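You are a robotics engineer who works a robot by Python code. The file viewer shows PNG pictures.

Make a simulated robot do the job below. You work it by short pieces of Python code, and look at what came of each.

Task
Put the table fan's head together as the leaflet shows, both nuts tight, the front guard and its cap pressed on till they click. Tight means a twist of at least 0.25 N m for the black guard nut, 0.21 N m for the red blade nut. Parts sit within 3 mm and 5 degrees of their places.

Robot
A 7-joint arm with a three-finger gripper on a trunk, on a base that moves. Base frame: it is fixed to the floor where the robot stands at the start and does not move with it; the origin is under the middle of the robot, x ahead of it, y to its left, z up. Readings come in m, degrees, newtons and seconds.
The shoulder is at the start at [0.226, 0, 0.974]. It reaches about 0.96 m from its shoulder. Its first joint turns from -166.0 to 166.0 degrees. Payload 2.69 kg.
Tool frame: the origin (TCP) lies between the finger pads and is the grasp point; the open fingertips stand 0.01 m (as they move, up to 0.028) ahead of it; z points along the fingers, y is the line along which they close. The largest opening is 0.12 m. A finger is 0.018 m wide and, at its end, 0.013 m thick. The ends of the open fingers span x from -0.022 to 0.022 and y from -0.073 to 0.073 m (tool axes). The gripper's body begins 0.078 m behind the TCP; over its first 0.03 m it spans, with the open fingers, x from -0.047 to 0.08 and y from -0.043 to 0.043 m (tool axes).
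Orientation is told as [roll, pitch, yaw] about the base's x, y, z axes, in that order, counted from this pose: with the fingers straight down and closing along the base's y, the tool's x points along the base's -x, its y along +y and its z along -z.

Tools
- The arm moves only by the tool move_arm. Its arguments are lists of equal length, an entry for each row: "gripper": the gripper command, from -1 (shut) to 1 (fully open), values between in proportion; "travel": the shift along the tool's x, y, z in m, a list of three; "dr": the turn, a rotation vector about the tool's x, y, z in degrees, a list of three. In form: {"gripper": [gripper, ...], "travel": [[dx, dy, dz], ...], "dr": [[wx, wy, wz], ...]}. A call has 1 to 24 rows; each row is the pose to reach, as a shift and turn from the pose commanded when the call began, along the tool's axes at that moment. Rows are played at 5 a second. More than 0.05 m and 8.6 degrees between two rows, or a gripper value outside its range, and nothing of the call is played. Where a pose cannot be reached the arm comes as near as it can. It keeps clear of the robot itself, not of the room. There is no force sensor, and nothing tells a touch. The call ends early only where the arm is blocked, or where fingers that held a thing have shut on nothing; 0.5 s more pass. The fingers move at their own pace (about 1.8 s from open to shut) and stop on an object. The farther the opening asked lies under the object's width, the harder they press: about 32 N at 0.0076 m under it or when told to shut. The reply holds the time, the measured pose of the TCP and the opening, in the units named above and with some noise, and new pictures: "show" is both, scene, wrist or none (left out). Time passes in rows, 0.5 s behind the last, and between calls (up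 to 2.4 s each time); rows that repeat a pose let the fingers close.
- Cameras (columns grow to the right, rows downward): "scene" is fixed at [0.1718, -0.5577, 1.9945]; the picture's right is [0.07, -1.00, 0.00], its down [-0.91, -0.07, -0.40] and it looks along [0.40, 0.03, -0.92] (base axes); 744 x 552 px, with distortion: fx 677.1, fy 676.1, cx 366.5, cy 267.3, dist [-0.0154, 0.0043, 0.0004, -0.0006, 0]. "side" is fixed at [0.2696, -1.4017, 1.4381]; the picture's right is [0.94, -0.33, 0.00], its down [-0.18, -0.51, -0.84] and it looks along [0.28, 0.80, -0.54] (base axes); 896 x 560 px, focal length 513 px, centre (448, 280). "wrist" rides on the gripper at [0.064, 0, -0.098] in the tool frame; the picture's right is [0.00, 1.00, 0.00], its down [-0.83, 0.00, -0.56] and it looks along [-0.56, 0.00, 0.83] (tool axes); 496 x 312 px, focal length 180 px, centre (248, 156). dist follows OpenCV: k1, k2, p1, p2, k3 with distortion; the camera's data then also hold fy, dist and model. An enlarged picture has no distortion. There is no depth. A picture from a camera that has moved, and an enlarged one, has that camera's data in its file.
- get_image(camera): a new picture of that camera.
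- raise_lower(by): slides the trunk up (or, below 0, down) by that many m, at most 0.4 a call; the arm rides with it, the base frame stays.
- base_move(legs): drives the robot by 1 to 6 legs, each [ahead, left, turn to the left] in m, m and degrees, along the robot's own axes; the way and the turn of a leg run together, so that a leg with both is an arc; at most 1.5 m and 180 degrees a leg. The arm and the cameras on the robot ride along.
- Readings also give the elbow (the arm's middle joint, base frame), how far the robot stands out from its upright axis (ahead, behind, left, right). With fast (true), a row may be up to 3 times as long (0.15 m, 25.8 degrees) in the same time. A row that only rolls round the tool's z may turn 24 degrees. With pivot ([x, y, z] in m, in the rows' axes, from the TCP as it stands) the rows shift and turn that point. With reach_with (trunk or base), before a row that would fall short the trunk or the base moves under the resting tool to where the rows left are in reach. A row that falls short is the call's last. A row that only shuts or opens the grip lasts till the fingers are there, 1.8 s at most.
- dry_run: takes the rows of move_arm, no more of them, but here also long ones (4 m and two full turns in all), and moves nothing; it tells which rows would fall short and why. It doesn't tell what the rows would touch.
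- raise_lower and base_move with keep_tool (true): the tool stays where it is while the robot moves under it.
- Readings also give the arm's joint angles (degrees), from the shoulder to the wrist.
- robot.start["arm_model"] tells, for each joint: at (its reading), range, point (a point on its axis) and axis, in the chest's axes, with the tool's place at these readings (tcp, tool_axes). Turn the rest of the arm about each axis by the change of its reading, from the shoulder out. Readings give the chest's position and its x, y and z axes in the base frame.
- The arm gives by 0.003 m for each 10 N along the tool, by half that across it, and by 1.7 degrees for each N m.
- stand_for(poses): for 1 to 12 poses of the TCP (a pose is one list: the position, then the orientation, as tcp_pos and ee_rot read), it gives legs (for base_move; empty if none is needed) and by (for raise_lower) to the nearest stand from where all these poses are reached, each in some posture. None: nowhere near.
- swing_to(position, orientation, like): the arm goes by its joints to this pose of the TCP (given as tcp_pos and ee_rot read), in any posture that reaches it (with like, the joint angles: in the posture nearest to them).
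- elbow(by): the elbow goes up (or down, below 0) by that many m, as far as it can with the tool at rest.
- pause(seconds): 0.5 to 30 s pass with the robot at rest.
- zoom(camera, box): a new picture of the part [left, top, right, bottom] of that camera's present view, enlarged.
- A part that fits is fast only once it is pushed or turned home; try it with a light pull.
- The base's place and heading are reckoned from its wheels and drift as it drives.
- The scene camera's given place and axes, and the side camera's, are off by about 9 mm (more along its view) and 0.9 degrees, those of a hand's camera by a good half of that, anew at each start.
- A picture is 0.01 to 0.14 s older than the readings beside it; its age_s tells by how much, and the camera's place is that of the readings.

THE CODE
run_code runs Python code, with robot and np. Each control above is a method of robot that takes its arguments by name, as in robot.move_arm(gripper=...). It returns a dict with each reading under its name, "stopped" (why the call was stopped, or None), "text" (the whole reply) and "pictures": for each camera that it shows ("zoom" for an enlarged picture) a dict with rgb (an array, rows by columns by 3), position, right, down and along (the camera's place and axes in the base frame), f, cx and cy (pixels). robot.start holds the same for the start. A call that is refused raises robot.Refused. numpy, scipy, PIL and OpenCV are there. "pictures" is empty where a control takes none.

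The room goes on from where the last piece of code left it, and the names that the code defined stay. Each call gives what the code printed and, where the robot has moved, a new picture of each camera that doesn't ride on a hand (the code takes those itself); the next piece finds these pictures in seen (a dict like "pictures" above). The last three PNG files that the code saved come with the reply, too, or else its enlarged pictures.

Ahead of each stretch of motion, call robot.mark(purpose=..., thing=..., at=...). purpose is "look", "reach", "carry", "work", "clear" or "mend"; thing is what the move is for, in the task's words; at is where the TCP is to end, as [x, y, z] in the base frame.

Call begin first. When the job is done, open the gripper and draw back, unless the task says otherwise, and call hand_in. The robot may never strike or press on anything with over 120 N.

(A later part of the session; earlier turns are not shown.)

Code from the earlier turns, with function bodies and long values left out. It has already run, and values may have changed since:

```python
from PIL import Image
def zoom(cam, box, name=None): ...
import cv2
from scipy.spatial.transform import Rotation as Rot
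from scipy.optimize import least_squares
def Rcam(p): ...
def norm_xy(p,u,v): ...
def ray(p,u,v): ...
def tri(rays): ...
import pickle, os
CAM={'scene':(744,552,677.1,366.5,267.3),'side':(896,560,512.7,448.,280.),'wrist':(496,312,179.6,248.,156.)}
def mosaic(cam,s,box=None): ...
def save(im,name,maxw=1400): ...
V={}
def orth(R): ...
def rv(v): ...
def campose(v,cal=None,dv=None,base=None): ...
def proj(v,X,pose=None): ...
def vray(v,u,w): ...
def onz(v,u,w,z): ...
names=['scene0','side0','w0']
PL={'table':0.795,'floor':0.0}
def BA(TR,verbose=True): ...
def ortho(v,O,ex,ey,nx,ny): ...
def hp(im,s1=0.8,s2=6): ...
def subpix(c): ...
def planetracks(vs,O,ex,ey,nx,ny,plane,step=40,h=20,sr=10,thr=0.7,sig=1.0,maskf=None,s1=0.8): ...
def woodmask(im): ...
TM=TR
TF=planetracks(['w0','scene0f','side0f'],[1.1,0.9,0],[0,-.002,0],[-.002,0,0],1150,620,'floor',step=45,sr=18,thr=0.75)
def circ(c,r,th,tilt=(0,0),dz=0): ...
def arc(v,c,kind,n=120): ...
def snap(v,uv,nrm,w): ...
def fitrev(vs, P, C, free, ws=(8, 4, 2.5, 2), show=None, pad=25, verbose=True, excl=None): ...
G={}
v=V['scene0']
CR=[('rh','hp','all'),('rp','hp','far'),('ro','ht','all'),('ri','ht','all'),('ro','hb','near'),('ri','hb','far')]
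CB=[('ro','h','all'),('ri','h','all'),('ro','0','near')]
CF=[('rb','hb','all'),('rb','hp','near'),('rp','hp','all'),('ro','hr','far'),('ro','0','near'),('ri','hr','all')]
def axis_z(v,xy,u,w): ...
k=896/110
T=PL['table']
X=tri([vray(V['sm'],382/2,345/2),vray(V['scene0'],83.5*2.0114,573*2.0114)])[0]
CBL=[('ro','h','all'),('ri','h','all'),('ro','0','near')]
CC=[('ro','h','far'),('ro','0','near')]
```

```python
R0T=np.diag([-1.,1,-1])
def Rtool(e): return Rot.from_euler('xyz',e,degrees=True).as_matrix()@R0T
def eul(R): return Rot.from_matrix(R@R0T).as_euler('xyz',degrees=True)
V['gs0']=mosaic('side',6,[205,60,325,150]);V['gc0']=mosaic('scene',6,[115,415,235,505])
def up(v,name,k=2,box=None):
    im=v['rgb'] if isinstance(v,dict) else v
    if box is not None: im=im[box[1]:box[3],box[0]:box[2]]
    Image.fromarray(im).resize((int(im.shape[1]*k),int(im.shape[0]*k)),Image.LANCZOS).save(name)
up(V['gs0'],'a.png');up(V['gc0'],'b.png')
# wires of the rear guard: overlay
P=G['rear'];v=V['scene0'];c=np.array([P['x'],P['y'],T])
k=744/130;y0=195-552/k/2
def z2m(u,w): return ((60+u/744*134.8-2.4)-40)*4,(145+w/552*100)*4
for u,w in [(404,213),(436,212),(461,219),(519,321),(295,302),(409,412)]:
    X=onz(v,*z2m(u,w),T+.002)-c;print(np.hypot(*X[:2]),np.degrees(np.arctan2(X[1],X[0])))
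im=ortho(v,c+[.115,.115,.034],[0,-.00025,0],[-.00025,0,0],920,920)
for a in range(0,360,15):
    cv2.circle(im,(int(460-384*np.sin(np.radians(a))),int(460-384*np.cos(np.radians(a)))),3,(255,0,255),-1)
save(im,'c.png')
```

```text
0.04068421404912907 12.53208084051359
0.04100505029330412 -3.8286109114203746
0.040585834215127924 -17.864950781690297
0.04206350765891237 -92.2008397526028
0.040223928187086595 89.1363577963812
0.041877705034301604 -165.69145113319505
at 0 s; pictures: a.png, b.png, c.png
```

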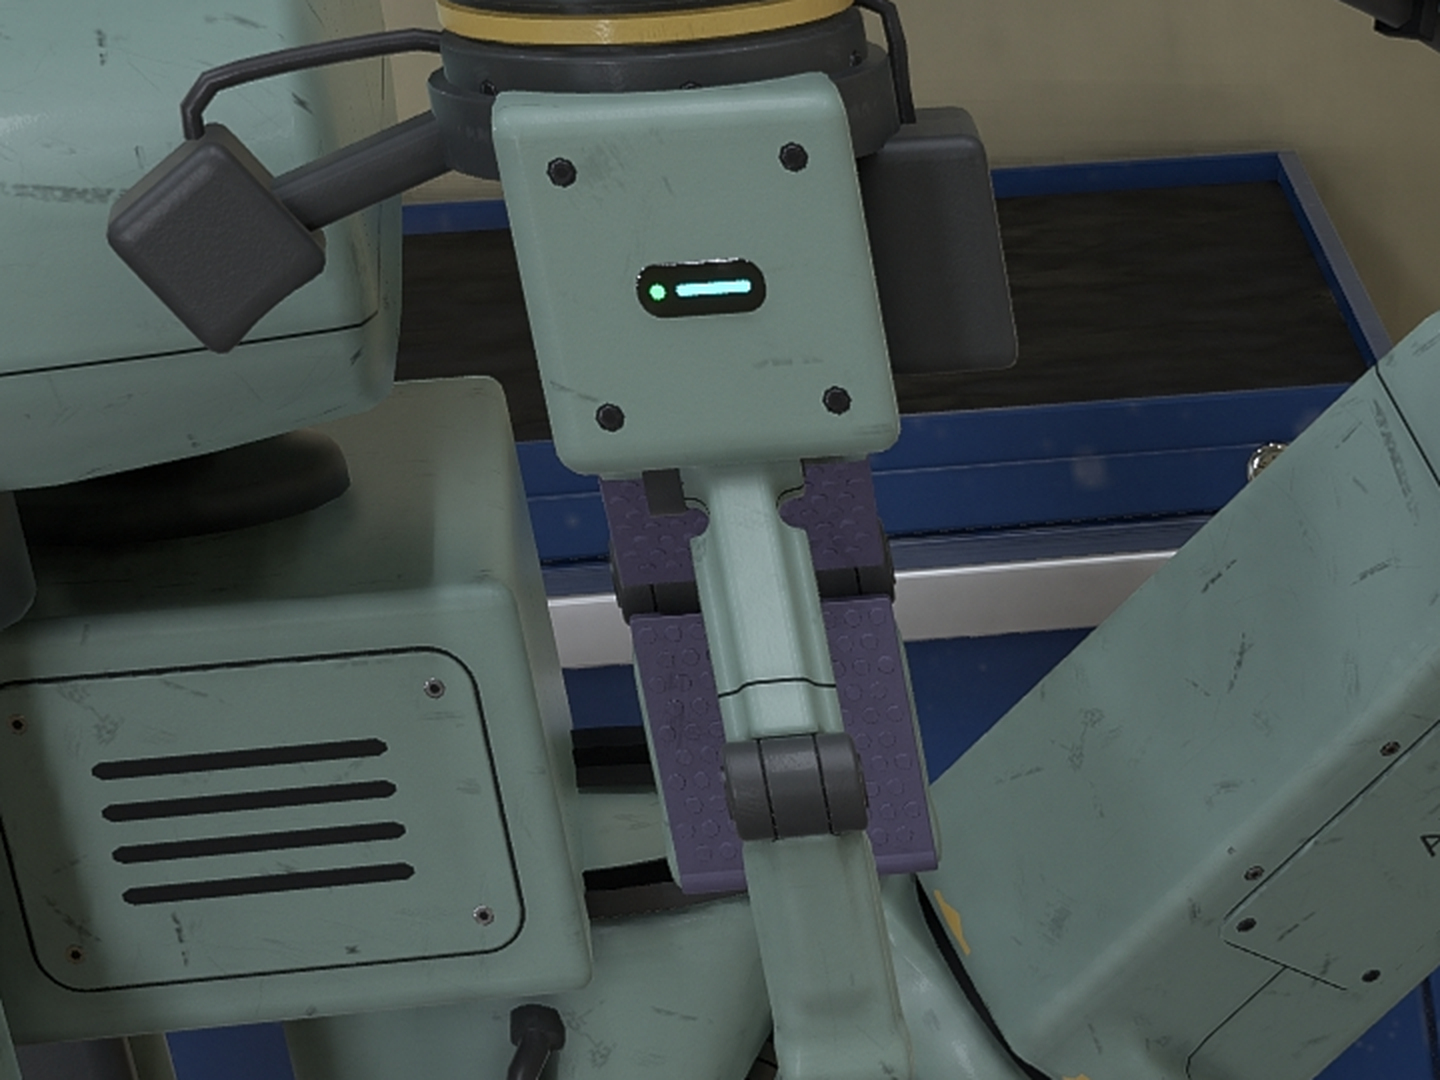

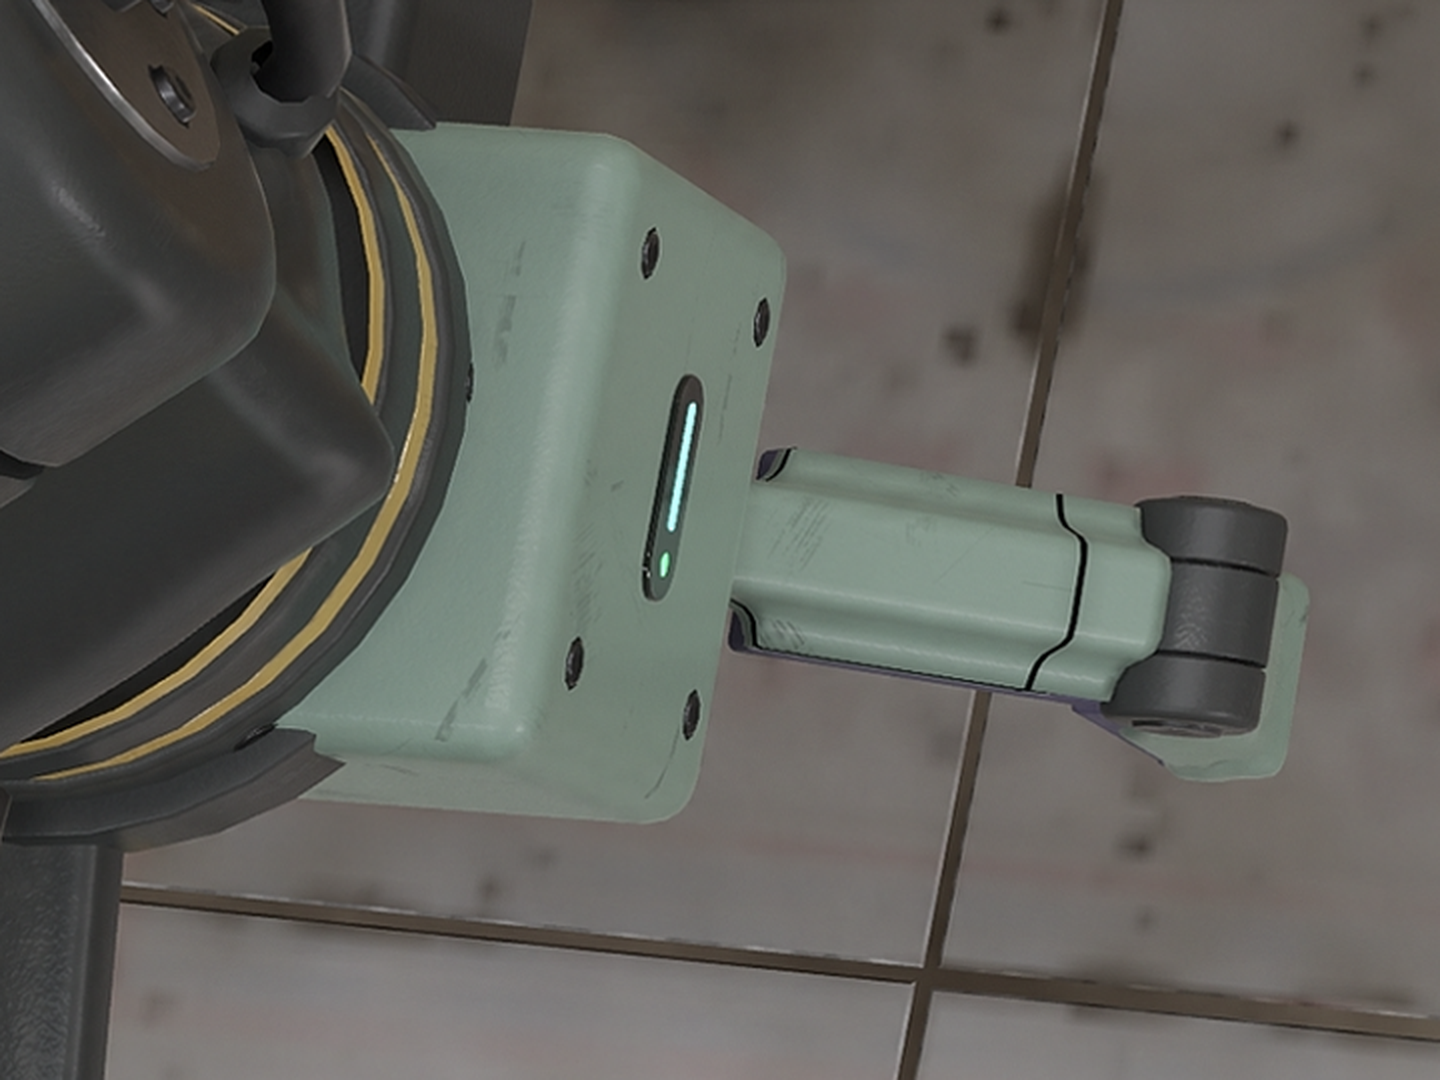

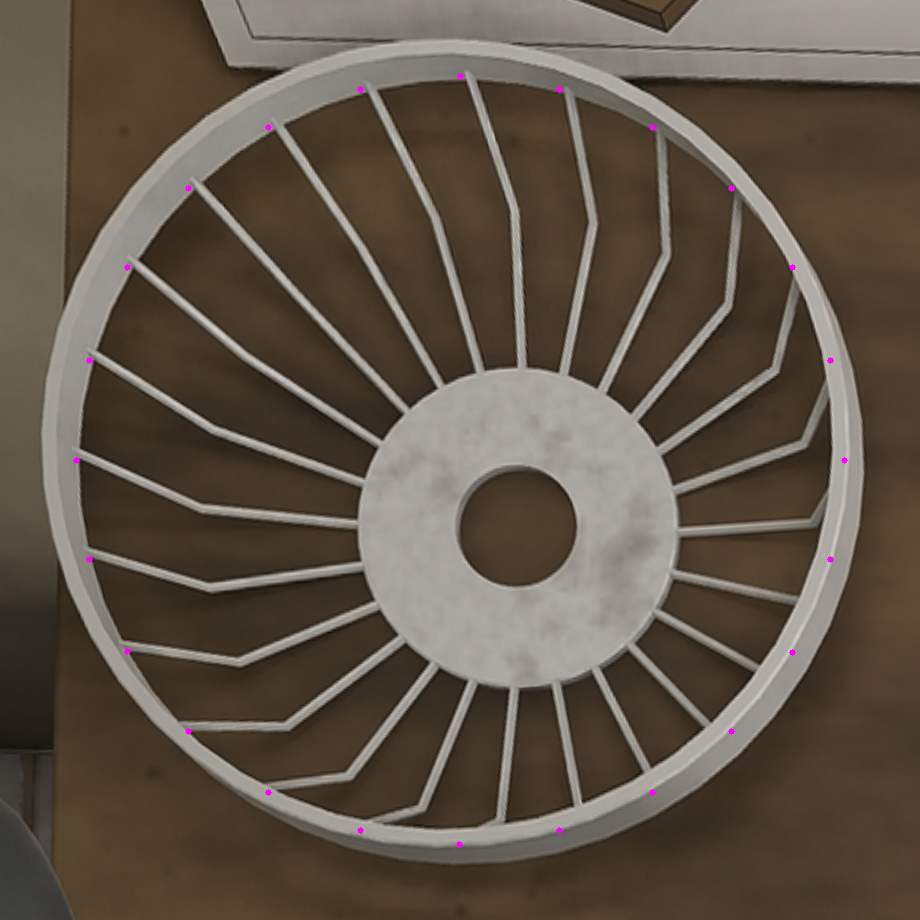

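```python
tcp0=np.array(robot.start['tcp_pos']);Rt0=Rtool(robot.start['ee_rot'])
scr=[((561,172),(574,662)),((793,157),(650,253)),((609,417),(691,715)),((836,400),(761,322)),((657.5,292),(665,565))]
for a,b in scr:
    X,e=tri([vray(V['gs0'],a[0]/2,a[1]/2),vray(V['gc0'],b[0]/2,b[1]/2)]);print(((X-tcp0)@Rt0*1e3).round(2),np.round(e[0]*1e3,2))
p,R=campose(V['w0']);print('cam in tool',(p-tcp0)@Rt0, (V['w0']['position']-tcp0)@Rt0, Rt0.T@V['w0']['R0'])
k=2480/1400
for nm,u,w,y in [('s tip+x',419,379,-.06),('s tip-x',442,446,-.06),('s base+x',270,518,-.06),('s base-x',315,594,-.06),('d1 tip+x',965,324,.06),('d1 tip-x',944,390,.06),('d2 tip+x',933,426,.06),('d2 tip-x',918,482,.06),('d1 base+x',1125,444,.06),('d2 base-x',1020,635,.06)]:
    o,d=vray(V['w0'],u*k,w*k);o=(o-tcp0)@Rt0;d=d@Rt0;print(nm,((o+d*(y-o[1])/d[1])*1e3).round(1))
AM=robot.start['arm_model'];Q0=np.array(AM['at']);AP=np.array(AM['point']);AX=np.array(AM['axis']);AX/=np.linalg.norm(AX,axis=1,keepdims=True);RG=np.array(AM['range'])
def fk(q,allp=False):
    R=np.eye(3);t=np.zeros(3);ps=[]
    for i in range(7):
        ps.append(R@AP[i]+t);Ri=rv(AX[i]*np.radians(q[i]-Q0[i]));t=t+R@(AP[i]-Ri@AP[i]);R=R@Ri
    if allp: return np.array(ps)
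    return R@np.array(AM['tcp'])+t,R@np.array(AM['tool_axes']).T
def ik(p,Rt,chest,q0,w=0.0005):
    f=lambda q:(lambda P,R:np.concatenate([(P+chest-p)*100,Rot.from_matrix(R@Rt.T).as_rotvec()*30,(q-q0)*w]))(*fk(q))
    s=least_squares(f,np.clip(q0,RG[:,0]+.01,RG[:,1]-.01),bounds=(RG[:,0],RG[:,1]));return s.x,np.linalg.norm(s.fun[:6])
ch=np.array(robot.start['chest position'])
for nm,p,yaw in [('rear',[.80,-.134,.86],0),('rear2',[.70,-.036,.86],90),('motor',[.606,-.167,.92],0),('motor hi',[.606,-.167,1.05],0),('black',[.546,-.353,.83],0),('blade',[.6,0,.84],0)]:
    q,e=ik(np.array(p),Rtool([0,0,yaw]),ch,Q0);print(nm,q.round(0),round(e,3),(fk(q,True)[3]+ch).round(3))
print(robot.stand_for(poses=[[.606,-.167,1.05,0,0,0],[.606,-.167,.92,0,0,0],[.537,-1.043,.83,0,0,0],[.632,-.972,.83,0,0,0]])['text'])
print(robot.stand_for(poses=[[.606,-.167,1.05,0,0,0],[.8,-.134,.86,0,0,0],[.6,0,.84,0,0,0],[.537,-1.043,.83,0,0,0],[.632,-.972,.83,0,0,0]])['text'])
```

```text
[  19.81  -44.21 -132.93] 0.01
[ -14.3   -44.08 -132.85] 0.02
[ 19.97 -44.24 -96.86] 0.03
[-14.2  -44.05 -96.76] 0.0
[   9.32  -44.9  -114.8 ] 0.09
cam in tool [ 0.06430803  0.00044494 -0.1001166 ] [ 0.06332632 -0.00091083 -0.09871068] [[ 0.00487778 -0.83274433 -0.55363624]
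 [ 0.99998755  0.00464626  0.00182171]
 [ 0.00105532 -0.55363823  0.83275663]]
s tip+x [ 14.6 -60.    0.6]
s tip-x [ -3.3 -60.    0.8]
s base+x [ 15.4 -60.  -45.4]
s base-x [ -0.4 -60.  -45.6]
d1 tip+x [24.6 60.   7. ]
d1 tip-x [ 8.  60.   7.5]
d2 tip+x [-2.2 60.   7.6]
d2 tip-x [-19.2  60.    6.7]
d1 base+x [ 25.5  60.  -42.1]
d2 base-x [-16.5  60.  -42.3]
rear [-27.  98.  82.  79.  83.  99. 127.] 0.0 [0.559 0.128 1.032]
rear2 [-50.  99.  79. 106.  78.  98.  32.] 0.0 [0.483 0.247 1.036]
motor [-31.  92.  63. 114.  76. 113.  94.] 0.0 [0.55  0.157 1.006]
motor hi [-31. 111.  59. 100.  62. 115.  99.] 0.0 [0.525 0.143 1.118]
black [ -6.  97.  82. 107.  81.  96.  78.] 0.0 [0.584 0.004 1.024]
blade [-61.  85.  70. 126.  82. 109. 114.] 0.0 [0.431 0.296 0.955]
legs: [[0.075, -0.525, 0.0]]
by: 0.0
legs: [[0.225, -0.525, 0.0]]
by: 0.0
at 0 s; pictures: scene, side
```

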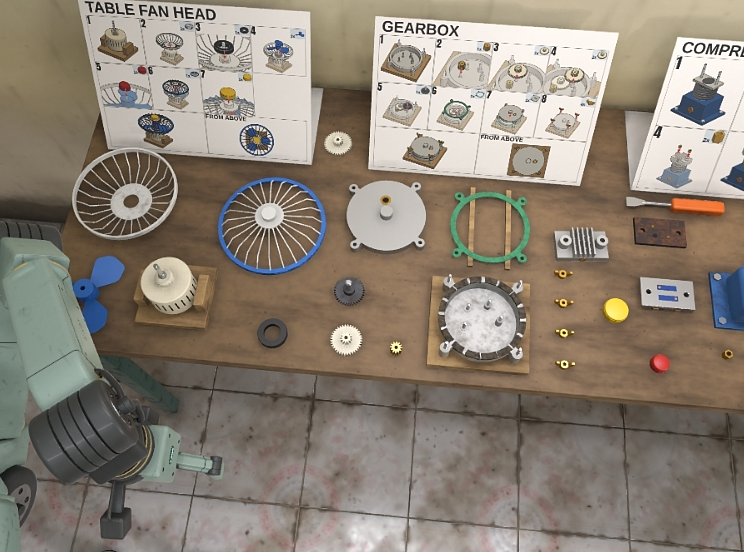

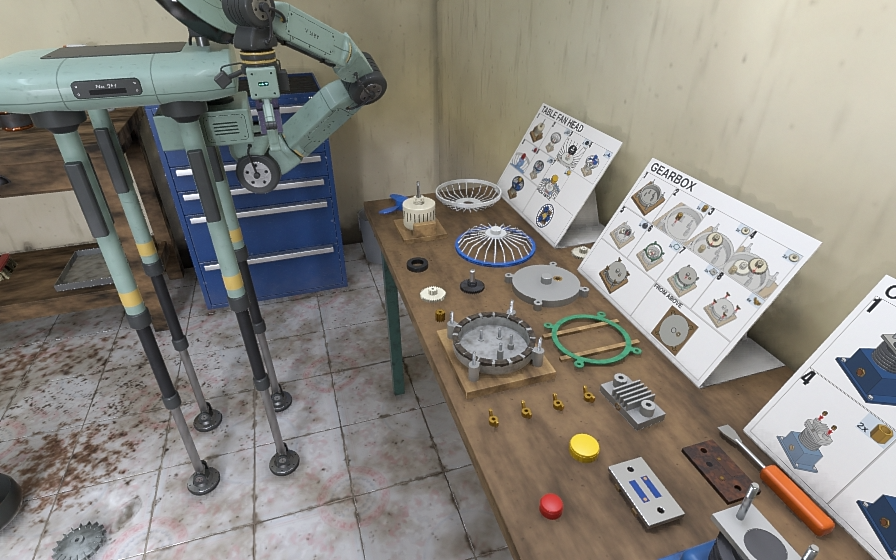

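```python
CMD=dict(p=np.array([0.27,-0.2995,1.135]),R=Rtool([0,0,0]),w=0.12,e=np.zeros(3))
LOG=[];LAST=robot.start
def g_of(w): return float(np.clip(w/0.06-1,-1,1))
def rows_of(poses):
    tr=[((np.array(p)-CMD['p'])@CMD['R']).tolist() for p,e,w in poses]
    dr=[Rot.from_matrix(CMD['R'].T@Rtool(e)).as_rotvec(degrees=True).tolist() for p,e,w in poses]
    return dict(gripper=[g_of(w) for p,e,w in poses],travel=tr,dr=dr)
def rep(r):
    print('t',r['time_s'],'stopped',r['stopped'],'tcp',r['tcp_pos'],r['ee_rot'],'w',r['grip_width'],'\n  err mm',((np.array(r['tcp_pos'])-CMD['p'])*1e3).round(1),'deg',Rot.from_matrix(Rtool(r['ee_rot'])@CMD['R'].T).as_rotvec(degrees=True).round(2),'q',r['joint angles'],'elbow',r['elbow'],'chest',r['chest position'])
def play(poses,dry=False,**kw):
    global LAST
    a=rows_of(poses)
    if dry:
        r=robot.dry_run(**a);print(len(poses),'rows',r['text']);return r
    r=robot.move_arm(**a,**kw);p,e,w=poses[-1]
    CMD.update(p=np.array(p,float),R=Rtool(e),w=w,e=np.array(e,float));LAST=r
    LOG.append((dict(CMD),{k:v for k,v in r.items() if k!='pictures'}));rep(r)
    if r['stopped']: print(r['text'])
    return r
def path(ctrl,e1=None,w1=None,n=None,start=None,vmax=0.042,wspan=(0,0.8),espan=(0,1)):
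    p0,e0,w0=(CMD['p'],CMD['e'],CMD['w']) if start is None else start
    e0=np.array(e0,float);e1=e0 if e1 is None else np.array(e1,float);w1=w0 if w1 is None else w1
    C=np.array([p0]+[np.array(c,float) for c in ctrl]);m=len(C)-1
    from scipy.interpolate import BSpline
    k=min(2,m);kn=np.r_[[0]*k,np.linspace(0,1,m-k+2),[1]*k];B=BSpline(kn,C,k)(np.linspace(0,1,400))
    L=np.r_[0,np.cumsum(np.linalg.norm(np.diff(B,axis=0),axis=1))]
    def prof(n):
        v=np.minimum(1,np.minimum((np.arange(n)+0.8)/3,(n-np.arange(n)-0.4)/4));return np.cumsum(v)/v.sum()
    sp=lambda s,a:np.clip((s-a[0])/(a[1]-a[0]),0,1)
    if n is None:
        for n in range(2,200):
            s=np.r_[0,prof(n)]
            if np.diff(s).max()*L[-1]<=vmax and np.diff(sp(s,espan)).max()*np.linalg.norm(e1-e0)<8.3: break
    return [(np.array([np.interp(s*L[-1],L,B[:,i]) for i in range(3)]),e0+(e1-e0)*sp(s,espan),w0+(w1-w0)*sp(s,wspan)) for s in prof(n)]
def dirv(a): return np.array([np.cos(np.radians(a)),np.sin(np.radians(a)),0])
off=np.array([.003,.002,0])
gp=np.array([G['rear']['x'],G['rear']['y'],0])+off+0.097*dirv(-61.2)
P1=path([[gp[0],gp[1],1.08],[gp[0],gp[1],0.895]],[0,0,28.8],0.03)
for p,e,w in P1: print(p.round(3),e.round(1),round(w,3))
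r=play(P1,dry=True)
```

```text
[ 0.28  -0.296  1.134] [0.  0.  0.5] 0.118
[ 0.304 -0.289  1.132] [0.  0.  1.5] 0.114
[ 0.34  -0.278  1.128] [0.  0.  3.1] 0.108
[ 0.379 -0.266  1.123] [0.  0.  4.8] 0.101
[ 0.418 -0.253  1.117] [0.  0.  6.5] 0.095
[ 0.457 -0.241  1.112] [0.  0.  8.2] 0.088
[ 0.495 -0.229  1.105] [0.  0.  9.9] 0.081
[ 0.534 -0.217  1.097] [ 0.   0.  11.6] 0.075
[ 0.572 -0.205  1.089] [ 0.   0.  13.3] 0.068
[ 0.61  -0.194  1.079] [ 0.  0. 15.] 0.061
[ 0.648 -0.182  1.068] [ 0.   0.  16.7] 0.055
[ 0.685 -0.17   1.055] [ 0.   0.  18.4] 0.048
[ 0.722 -0.159  1.04 ] [ 0.   0.  20.1] 0.041
[ 0.757 -0.148  1.022] [ 0.   0.  21.8] 0.035
[ 0.79  -0.138  1.   ] [ 0.   0.  23.5] 0.03
[ 0.819 -0.129  0.973] [ 0.   0.  25.2] 0.03
[ 0.839 -0.122  0.943] [ 0.   0.  26.8] 0.03
[ 0.847 -0.12   0.917] [ 0.   0.  27.9] 0.03
[ 0.849 -0.119  0.901] [ 0.   0.  28.5] 0.03
[ 0.85  -0.119  0.895] [ 0.   0.  28.8] 0.03
20 rows every row is in reach
at 0 s; pictures: scene, side
```

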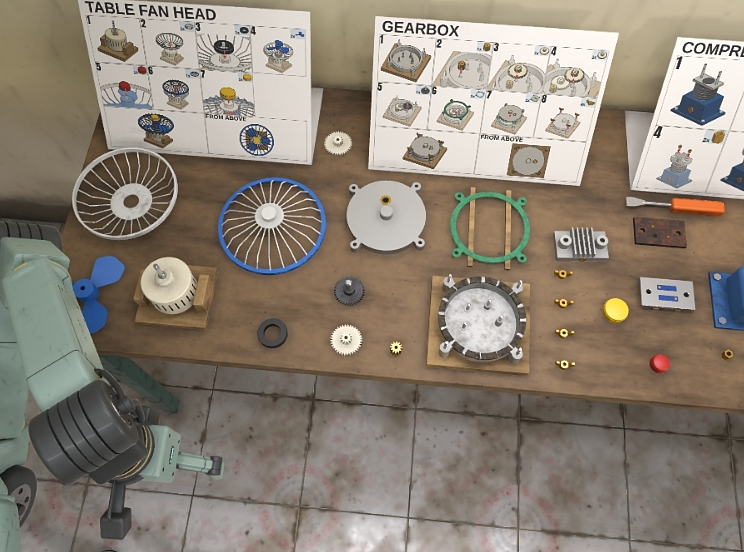

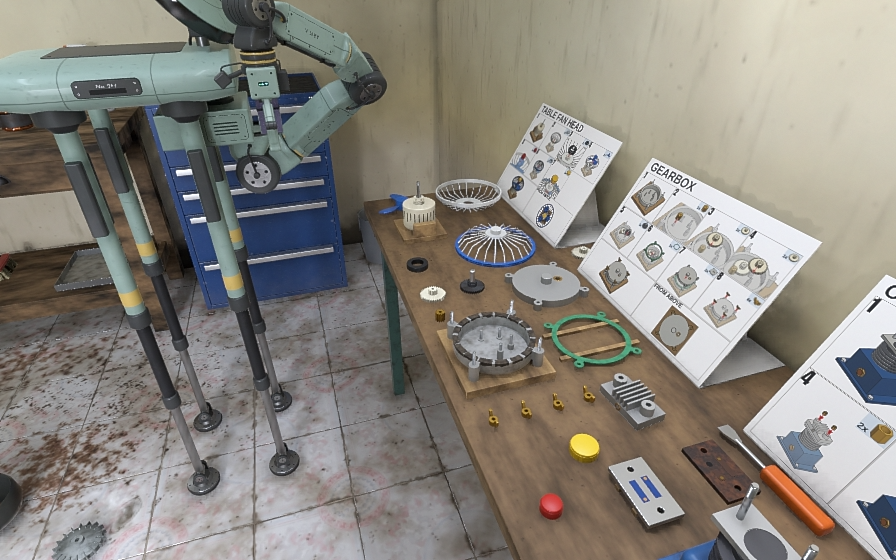

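```python
robot.mark(purpose='reach',thing='rear guard',at=[float(gp[0]),float(gp[1]),0.86])
r=play(P1)
def wview(name,s=4,box=None):
    v=mosaic('wrist',s,box);v['tcp']=np.array(LAST['tcp_pos']);v['dv']=np.zeros(6);v['Rt']=Rtool(LAST['ee_rot']);v['cmd']=dict(CMD);v['read']={k:x for k,x in LAST.items() if k!='pictures'};V[name]=v;return v
v=wview('w1');save(v,'a.png')
print((v['position']-v['tcp'])@v['Rt'],v['Rt'].T@Rcam(v))
def fview(name,cam,X,half=(60,45),s=6):
    W,H,f,cx,cy=CAM[cam];b=dict(V['scene0' if cam=='scene' else 'side0']);b.update(f=f,cx=cx,cy=cy);u,w=proj(b,X)
    V[name]=mosaic(cam,s,[max(0,int(u-half[0])),max(0,int(w-half[1])),min(W,int(u+half[0])),min(H,int(w+half[1]))]);return V[name]
up(fview('gs1','side',CMD['p']+[0,0,.045],(60,46)),'b.png');up(fview('gc1','scene',CMD['p']+[0,0,.06],(62,62)),'c.png',1.5)
```

```text
t 4.4 stopped None tcp [0.8479, -0.118, 0.8936] [0.1, -0.4, 28.6] w 0.0304 
  err mm [-1.6  1.1 -1.4] deg [ 0.28 -0.3  -0.2 ] q [-21.4, 102.5, 84.1, 62.7, 81.8, 100.9, 108.7] elbow [0.564, 0.0953, 1.0561] chest [0.126, -0.0009, 0.9747]
[ 0.06269831  0.00045954 -0.10073952] [[ 5.44033002e-03 -8.32848719e-01 -5.53481311e-01]
 [ 1.00003672e+00  4.13413351e-03  3.64445977e-03]
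 [-7.92650969e-04 -5.53492782e-01  8.32891923e-01]]
at 4 s; pictures: scene, side, a.png, b.png, c.png
```

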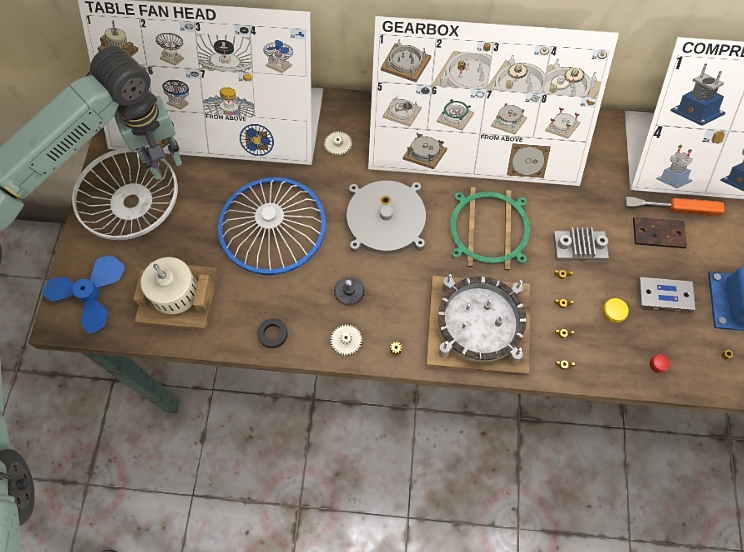

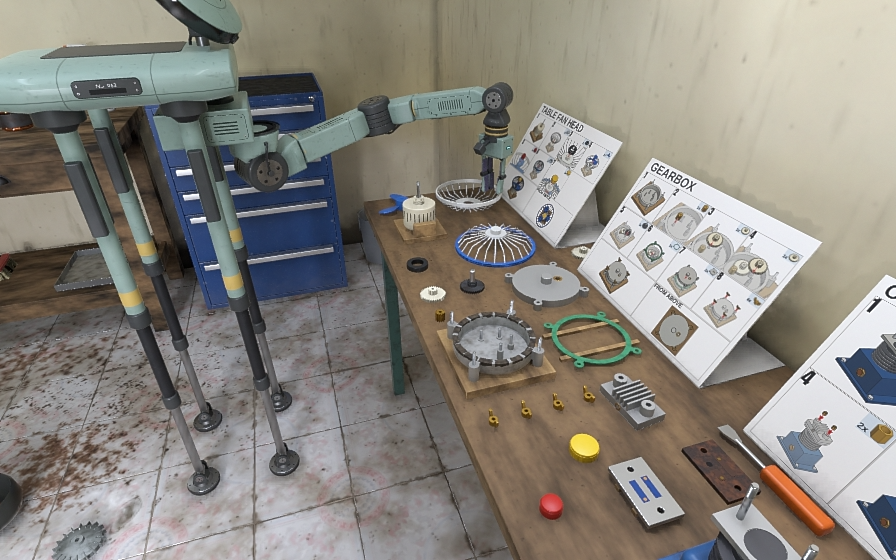

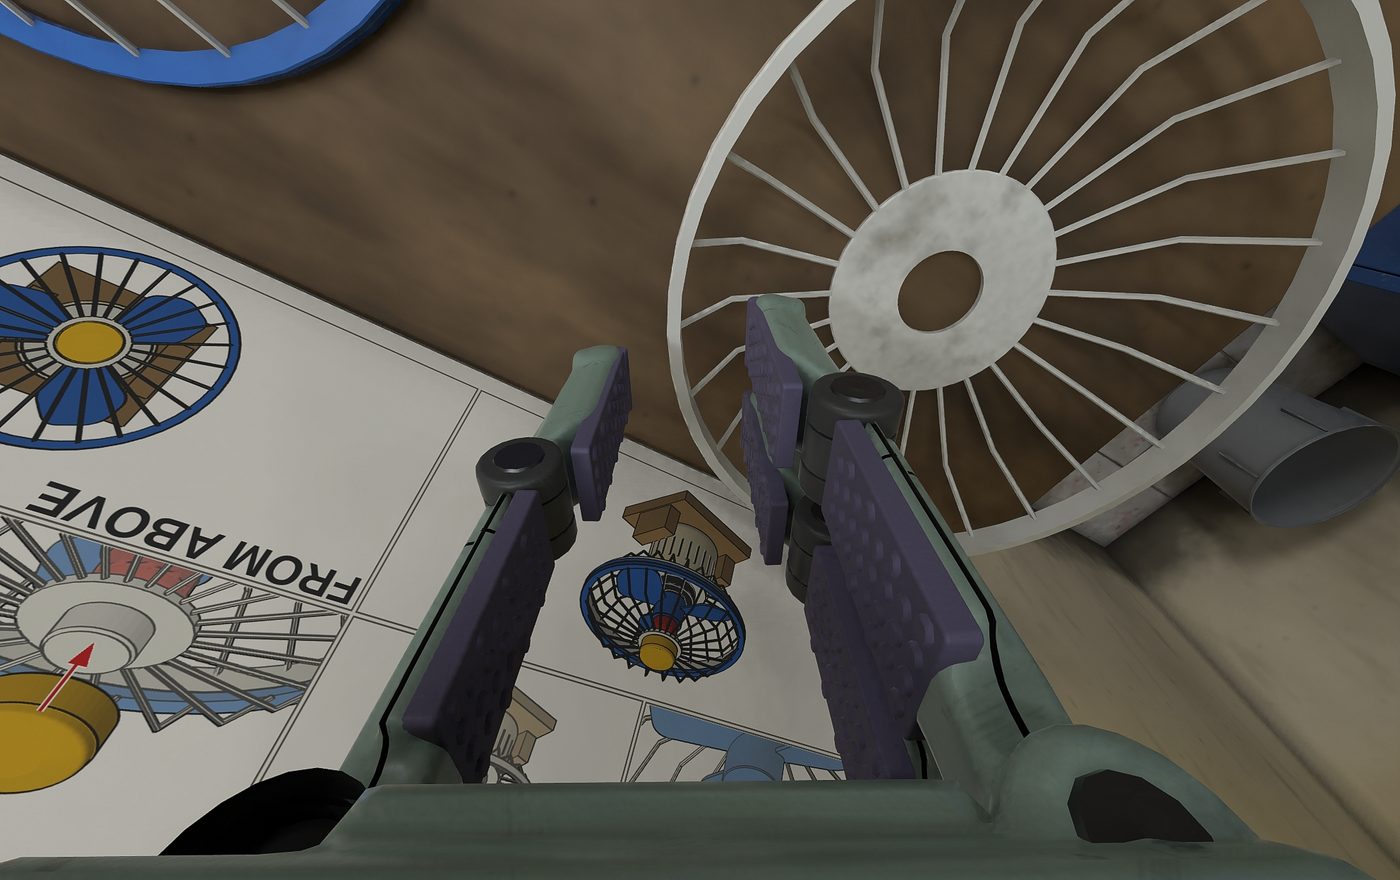

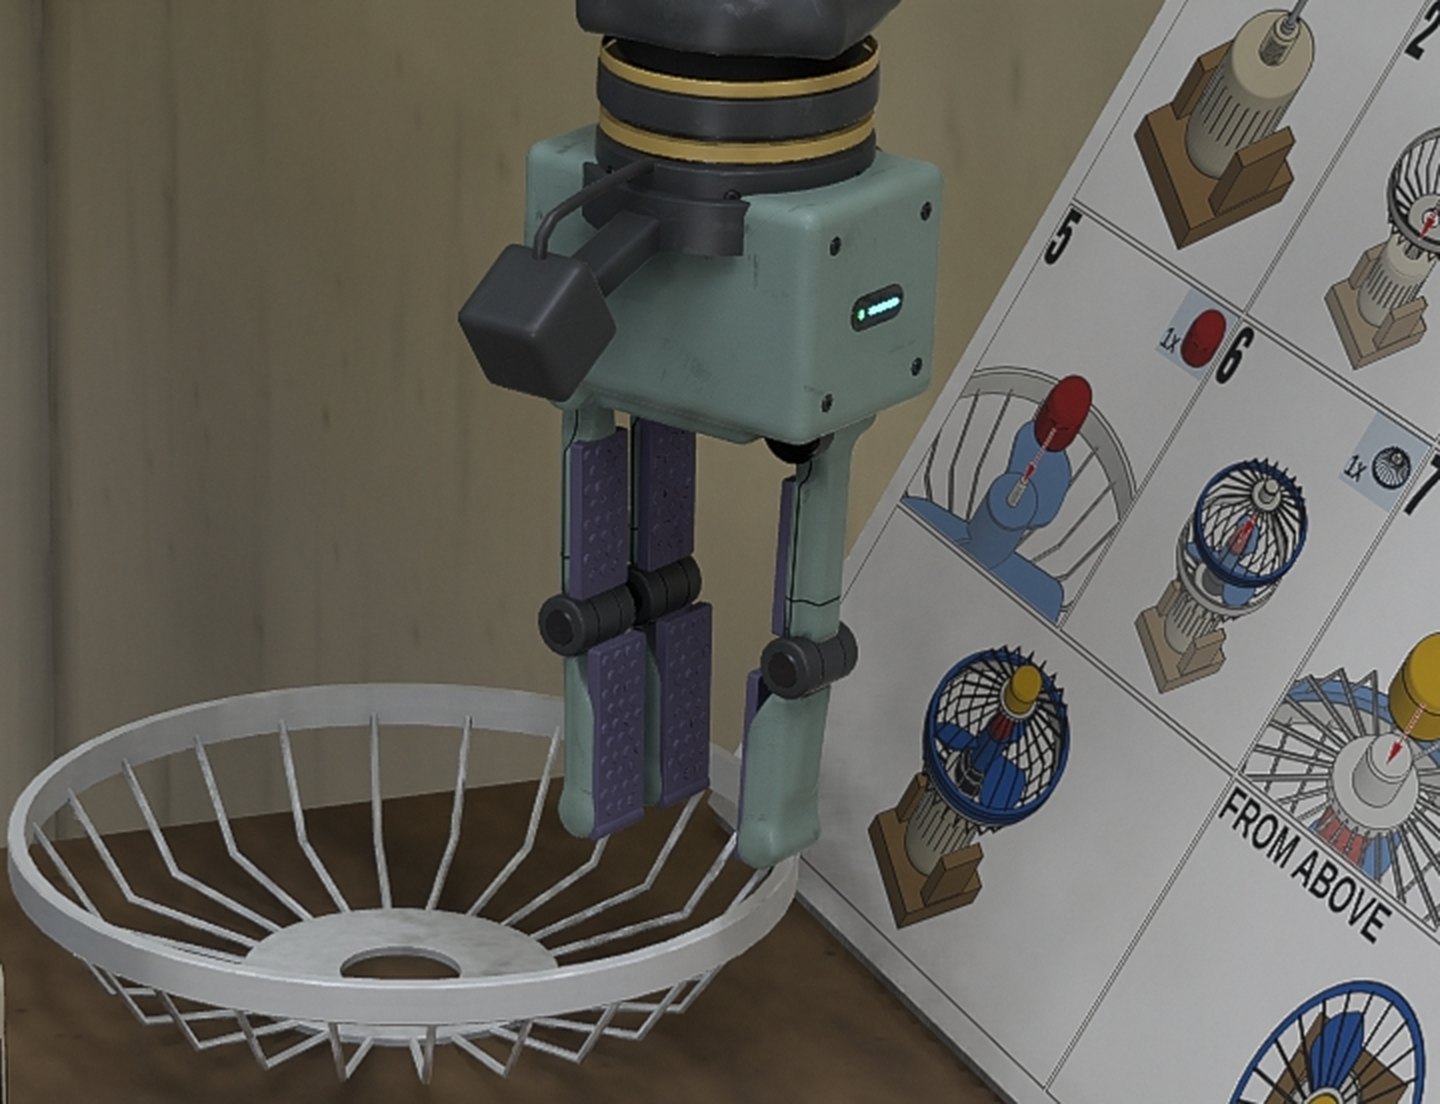

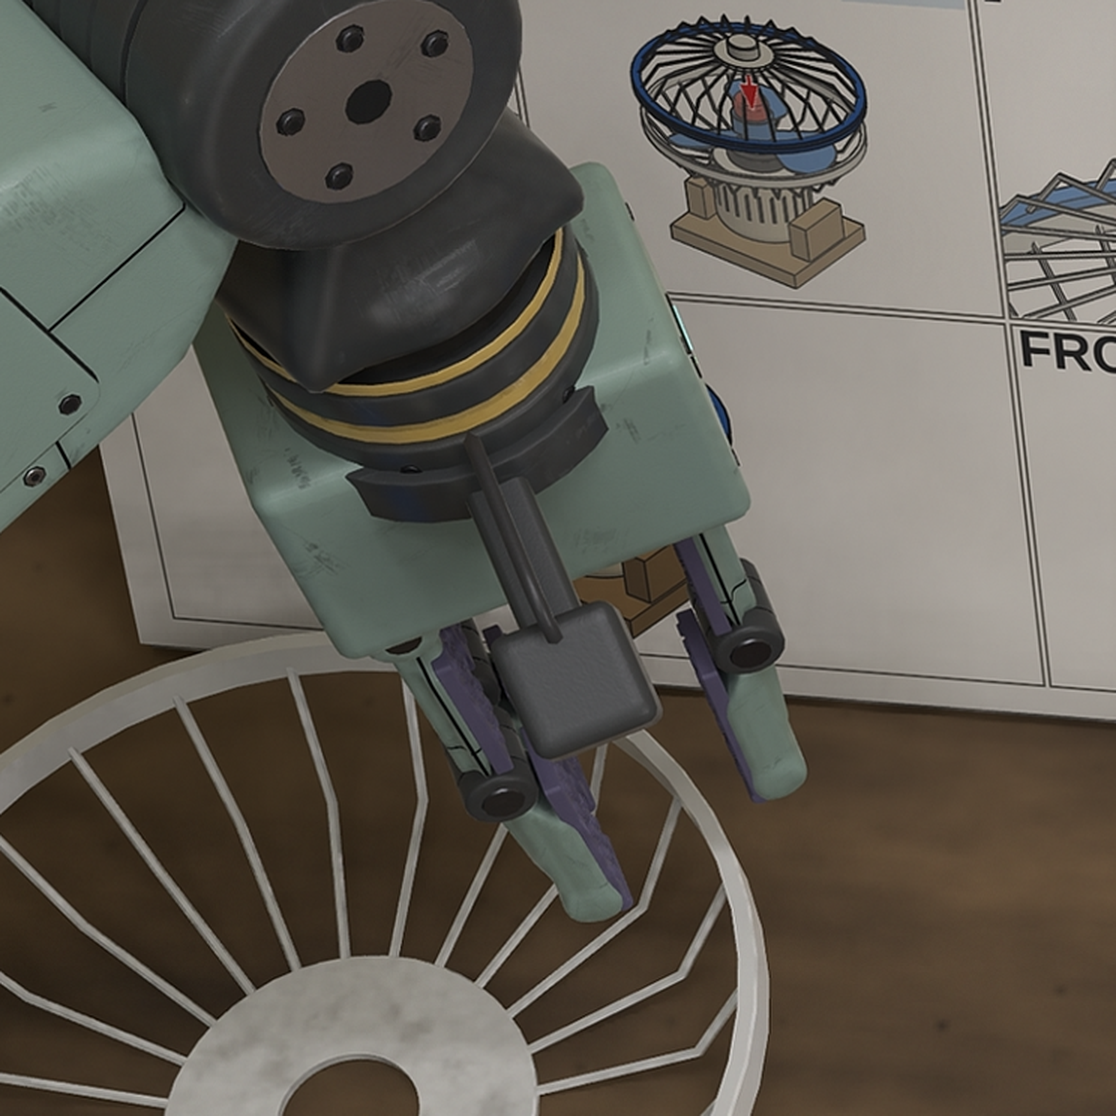

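```python
ks,kd=2.0114,2.2857
A=TM[6]['X'];B=tri([vray(V['scene0'],537*ks,21*ks),vray(V['side0'],946*kd,267*kd)])[0];Cc=tri([vray(V['scene0'],133*ks,296*ks),vray(V['side0'],668*kd,366*kd)])[0];print(A,B,Cc)
lx=(TM[7]['X']-TM[8]['X']);lx[2]=0;lx/=np.linalg.norm(lx);ly=(B-A)/np.linalg.norm(B-A)
def fingermask(v):
    pass
def greymask(im):
    f=cv2.GaussianBlur(im,(0,0),3).astype(np.float32)+1
    return ~((f[...,1]>f[...,0]*1.08)&(f[...,1]>f[...,2]*1.02))
def alltracks(wn,sr=10):
    TT=planetracks(['scene0','side0']+wn,[1.05,0.1,PL['table']],[0,-.0007,0],[-.0007,0,0],1850,830,'table',step=25,h=16,sr=sr,thr=0.72,maskf=woodmask,s1=1.3,sig=0.6)
    TL=planetracks(['scene0','side0']+wn,A-0.56*lx,lx*.0005,ly*.0005,1900,600,None,step=45,h=18,sr=sr+4,thr=0.8,maskf=greymask,s1=1.0,sig=0.6)
    return TT,TL
TT,TL=alltracks(['w0','w1'])
for n in('w0','w1'): V[n]['prior']=[.0006]*3+[np.radians(.1)]*3
print(len(TT),len(TL));BA(TM+TF+TT+TL)
def refit():
    T=PL['table']
    for k,C,vs in [('rear',CR,names),('black',CB,names),('front',CF,names)]:
        G[k]['z']=T;i={'rear':1,'black':3,'front':2}[k];G[k]['x'],G[k]['y']=TM[i]['X'][:2]
        G[k]=fitrev(vs,G[k],C,['x','y'],ws=(4,2,2))
refit()
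```

```text
[ 0.90781826 -0.38414143  0.80885893] [ 1.0561414  -0.38891571  1.07109632] [0.91757092 0.03619477 0.81231926]
484 214
scene [ 5.51  0.91 23.6 ] [-0.09  -0.563  0.307] +- [2.26 2.32 3.27] [0.016 0.045 0.099]
side [-1.29 -4.66 -3.4 ] [ 0.257 -0.277  0.218] +- [3.65 1.69 4.06] [0.007 0.091 0.058]
wrist [ 1.46 -0.32  1.64] [0.385 0.329 0.477] +- [1.95 1.93 2.27] [0.084 0.098 0.112]
{'table': np.float64(0.8023536860303901), 'floor': np.float64(0.0008197949179191244)} [0.00184689 0.00176129]
scene0 706 med px 0.1 
scene0f 33 med px 0.1 
side0 597 med px 0.1 
side0f 50 med px 0.1 
w0 460 med px 0.12 (array([ 0.04, -0.  ,  0.69]), array([ 0.03, -0.01,  0.04]))
w1 52 med px 0.08 (array([-0.05,  0.04, -0.72]), array([-0.01,  0.04, -0.06]))
{'x': 799.88, 'y': -37.61, 'z': 802.35, 'rh': 15.49, 'rp': 40.77, 'hp': 3.03, 'ro': 100.16, 'ri': 96.13, 'ht': 42.48, 'hb': 32.34, 'tx': 0.0, 'ty': 0.0} n 1526 med 0.35
{'x': 546.24, 'y': -353.06, 'z': 802.35, 'ro': 26.18, 'ri': 15.59, 'h': 12.96, 'tx': 0.0, 'ty': 0.0} n 888 med 0.22
{'x': 765.34, 'y': -323.53, 'z': 802.35, 'rb': 14.09, 'hb': 54.1, 'rp': 27.11, 'hp': 43.23, 'ro': 103.87, 'ri': 96.01, 'hr': 9.12, 'tx': 0.0, 'ty': 0.0} n 1506 med 0.32
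at 4 s; pictures: none, as the robot has not moved
```

```python
kw=1984/1400
F1={'ks':((520,457),(784,671),(749,653)),'kd':((853,386),(560,628),(502,802)),'td':((754,297),(594,839),(628,911)),'ts':((623,347),None,(759,802))}
v=V['w1'];RM=orth((v['Rt'].T@Rcam(v)+Rt0.T@Rcam(V['w0']))/2);print(RM)
def toolR(v): return rv(v['dv'][3:])@v['R0']@RM.T
pc,Rc=campose(v);Rt=toolR(v);print(eul(Rt))
for k,(a,b,c) in F1.items():
    rs=[vray(v,a[0]*kw,a[1]*kw),vray(V['gc1'],c[0]/1.5,c[1]/1.5)]+([vray(V['gs1'],b[0]/2,b[1]/2)] if b else [])
    X,e=tri(rs);print(k,X.round(4),'rel cam',((X-pc)@Rt*1e3).round(2),'rel tcp',((X-v['tcp'])@Rt*1e3).round(2),np.round(np.array(e)*1e3,2))
pc0,_=campose(V['w0']);SC=[]
for a,b in scr:
    X,e=tri([vray(V['gs0'],a[0]/2,a[1]/2),vray(V['gc0'],b[0]/2,b[1]/2)]);SC.append((X-pc0)@toolR(V['w0']));print((SC[-1]*1e3).round(2),((X-tcp0)@toolR(V['w0'])*1e3).round(2),proj(V['gs1'],pc+Rt@SC[-1])*2)
print('cam rel tcp',(pc-v['tcp'])@Rt,(pc0-tcp0)@Rt0)
print(Rt.T@Rc)
for k,C,fr in [('rear',CR,['rh','rp','hp','ro','ri','ht','hb']),('black',CB,['ro','ri','h']),('front',CF,['rb','hb','rp','hp','ro','ri','hr'])]:
    G[k]=fitrev(names+['w1']*(k=='rear'),G[k],C,['x','y']+fr,ws=(3,2,2))
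```

```text
[[ 5.16401727e-03 -8.32797359e-01 -5.53553875e-01]
 [ 9.99986656e-01  4.37964883e-03  2.73973042e-03]
 [ 1.42731324e-04 -5.53560636e-01  8.32808862e-01]]
[ 0.16635254 -0.35725187 28.56067498]
ks [ 0.8518 -0.1483  0.9192] rel cam [-51.22 -30.53  72.74] rel tcp [ 10.89 -28.44 -25.73] [0.28 0.36 0.17]
kd [ 0.813  -0.1052  0.9194] rel cam [-37.72  25.94  72.63] rel tcp [ 24.39  28.03 -25.83] [0.69 0.61 0.1 ]
td [ 0.8195 -0.1143  0.8683] rel cam [-38.74  14.63 123.66] rel tcp [23.37 16.73 25.2 ] [0.19 0.42 0.25]
ts [ 0.8465 -0.1375  0.8697] rel cam [-51.38 -18.63 122.27] rel tcp [ 10.73 -16.54  23.8 ] [0.06 0.06]
[-44.17 -44.54 -32.81] [  18.47  -44.09 -130.67] [836.08519134 245.68772576]
[-78.19 -44.45 -32.73] [ -15.55  -44.01 -130.59] [926.75865866 210.78491219]
[-44.01 -44.55   3.16] [ 18.63 -44.11 -94.7 ] [827.52784471 402.76445851]
[-78.09 -44.41   3.27] [-15.45 -43.97 -94.59] [917.04896528 365.92275963]
[-54.63 -45.23 -14.73] [   8.01  -44.78 -112.59] [862.50090689 314.5049437 ]
cam rel tcp [ 0.06211022  0.00209497 -0.09846747] [ 0.06266231  0.00046947 -0.09784691]
[[ 0.00138733 -0.83652218 -0.5479313 ]
 [ 0.9999564  -0.00389937  0.00848496]
 [-0.00923445 -0.54791918  0.8364803 ]]
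{'x': 799.86, 'y': -37.58, 'z': 802.35, 'rh': 15.51, 'rp': 40.59, 'hp': 3.13, 'ro': 99.87, 'ri': 95.89, 'ht': 42.38, 'hb': 32.32, 'tx': 0.0, 'ty': 0.0} n 1925 med 0.21
{'x': 546.23, 'y': -353.06, 'z': 802.35, 'ro': 26.1, 'ri': 15.55, 'h': 12.94, 'tx': 0.0, 'ty': 0.0} n 889 med 0.17
{'x': 765.38, 'y': -323.52, 'z': 802.35, 'rb': 14.05, 'hb': 53.95, 'rp': 27.03, 'hp': 43.12, 'ro': 103.58, 'ri': 95.75, 'hr': 9.09, 'tx': 0.0, 'ty': 0.0} n 1514 med 0.16
at 4 s; pictures: none, as the robot has not moved
```

```python
CT=np.array([.0611,.00215,-.0985]);T=PL['table']
def vtool(v):
    pc,_=campose(v);Rt=toolR(v);return pc-Rt@CT,Rt
tv,Rt=vtool(V['w1']);print(tv,(tv-CMD['p'])*1e3,(vtool(V['w0'])[0]-[.27,-.2995,1.135])*1e3)
OFF=tv-CMD['p']
gp=np.array([G['rear']['x'],G['rear']['y'],0.855])+0.0968*dirv(-61.2)
tgt=gp-OFF*0.8;print(tgt)
P=path([tgt],[0,0,28.9],0.022,n=5);P.append((tgt,[0,0,28.9],0.0))
r=play(P)
v=wview('w2');save(v,'a.png')
up(fview('gs2','side',CMD['p']+[-.03,0.03,.045],(60,46)),'b.png')
```

```text
[ 0.84703917 -0.11853112  0.89356101] [-2.49536957  0.53929462 -1.43898871] [-1.44321453 -1.30080293 -0.54228129]
[ 0.8484902  -0.12284042  0.85615119]
t 6.7 stopped None tcp [0.8486, -0.1212, 0.8564] [0.0, -0.2, 29.2] w 0.0059 
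  err mm [0.1 1.6 0.2] deg [ 0.1  -0.17  0.3 ] q [-22.0, 99.6, 85.7, 65.3, 83.3, 97.9, 106.7] elbow [0.5686, 0.1025, 1.0358] chest [0.126, -0.0009, 0.9747]
at 7 s; pictures: scene, side, a.png, b.png
```

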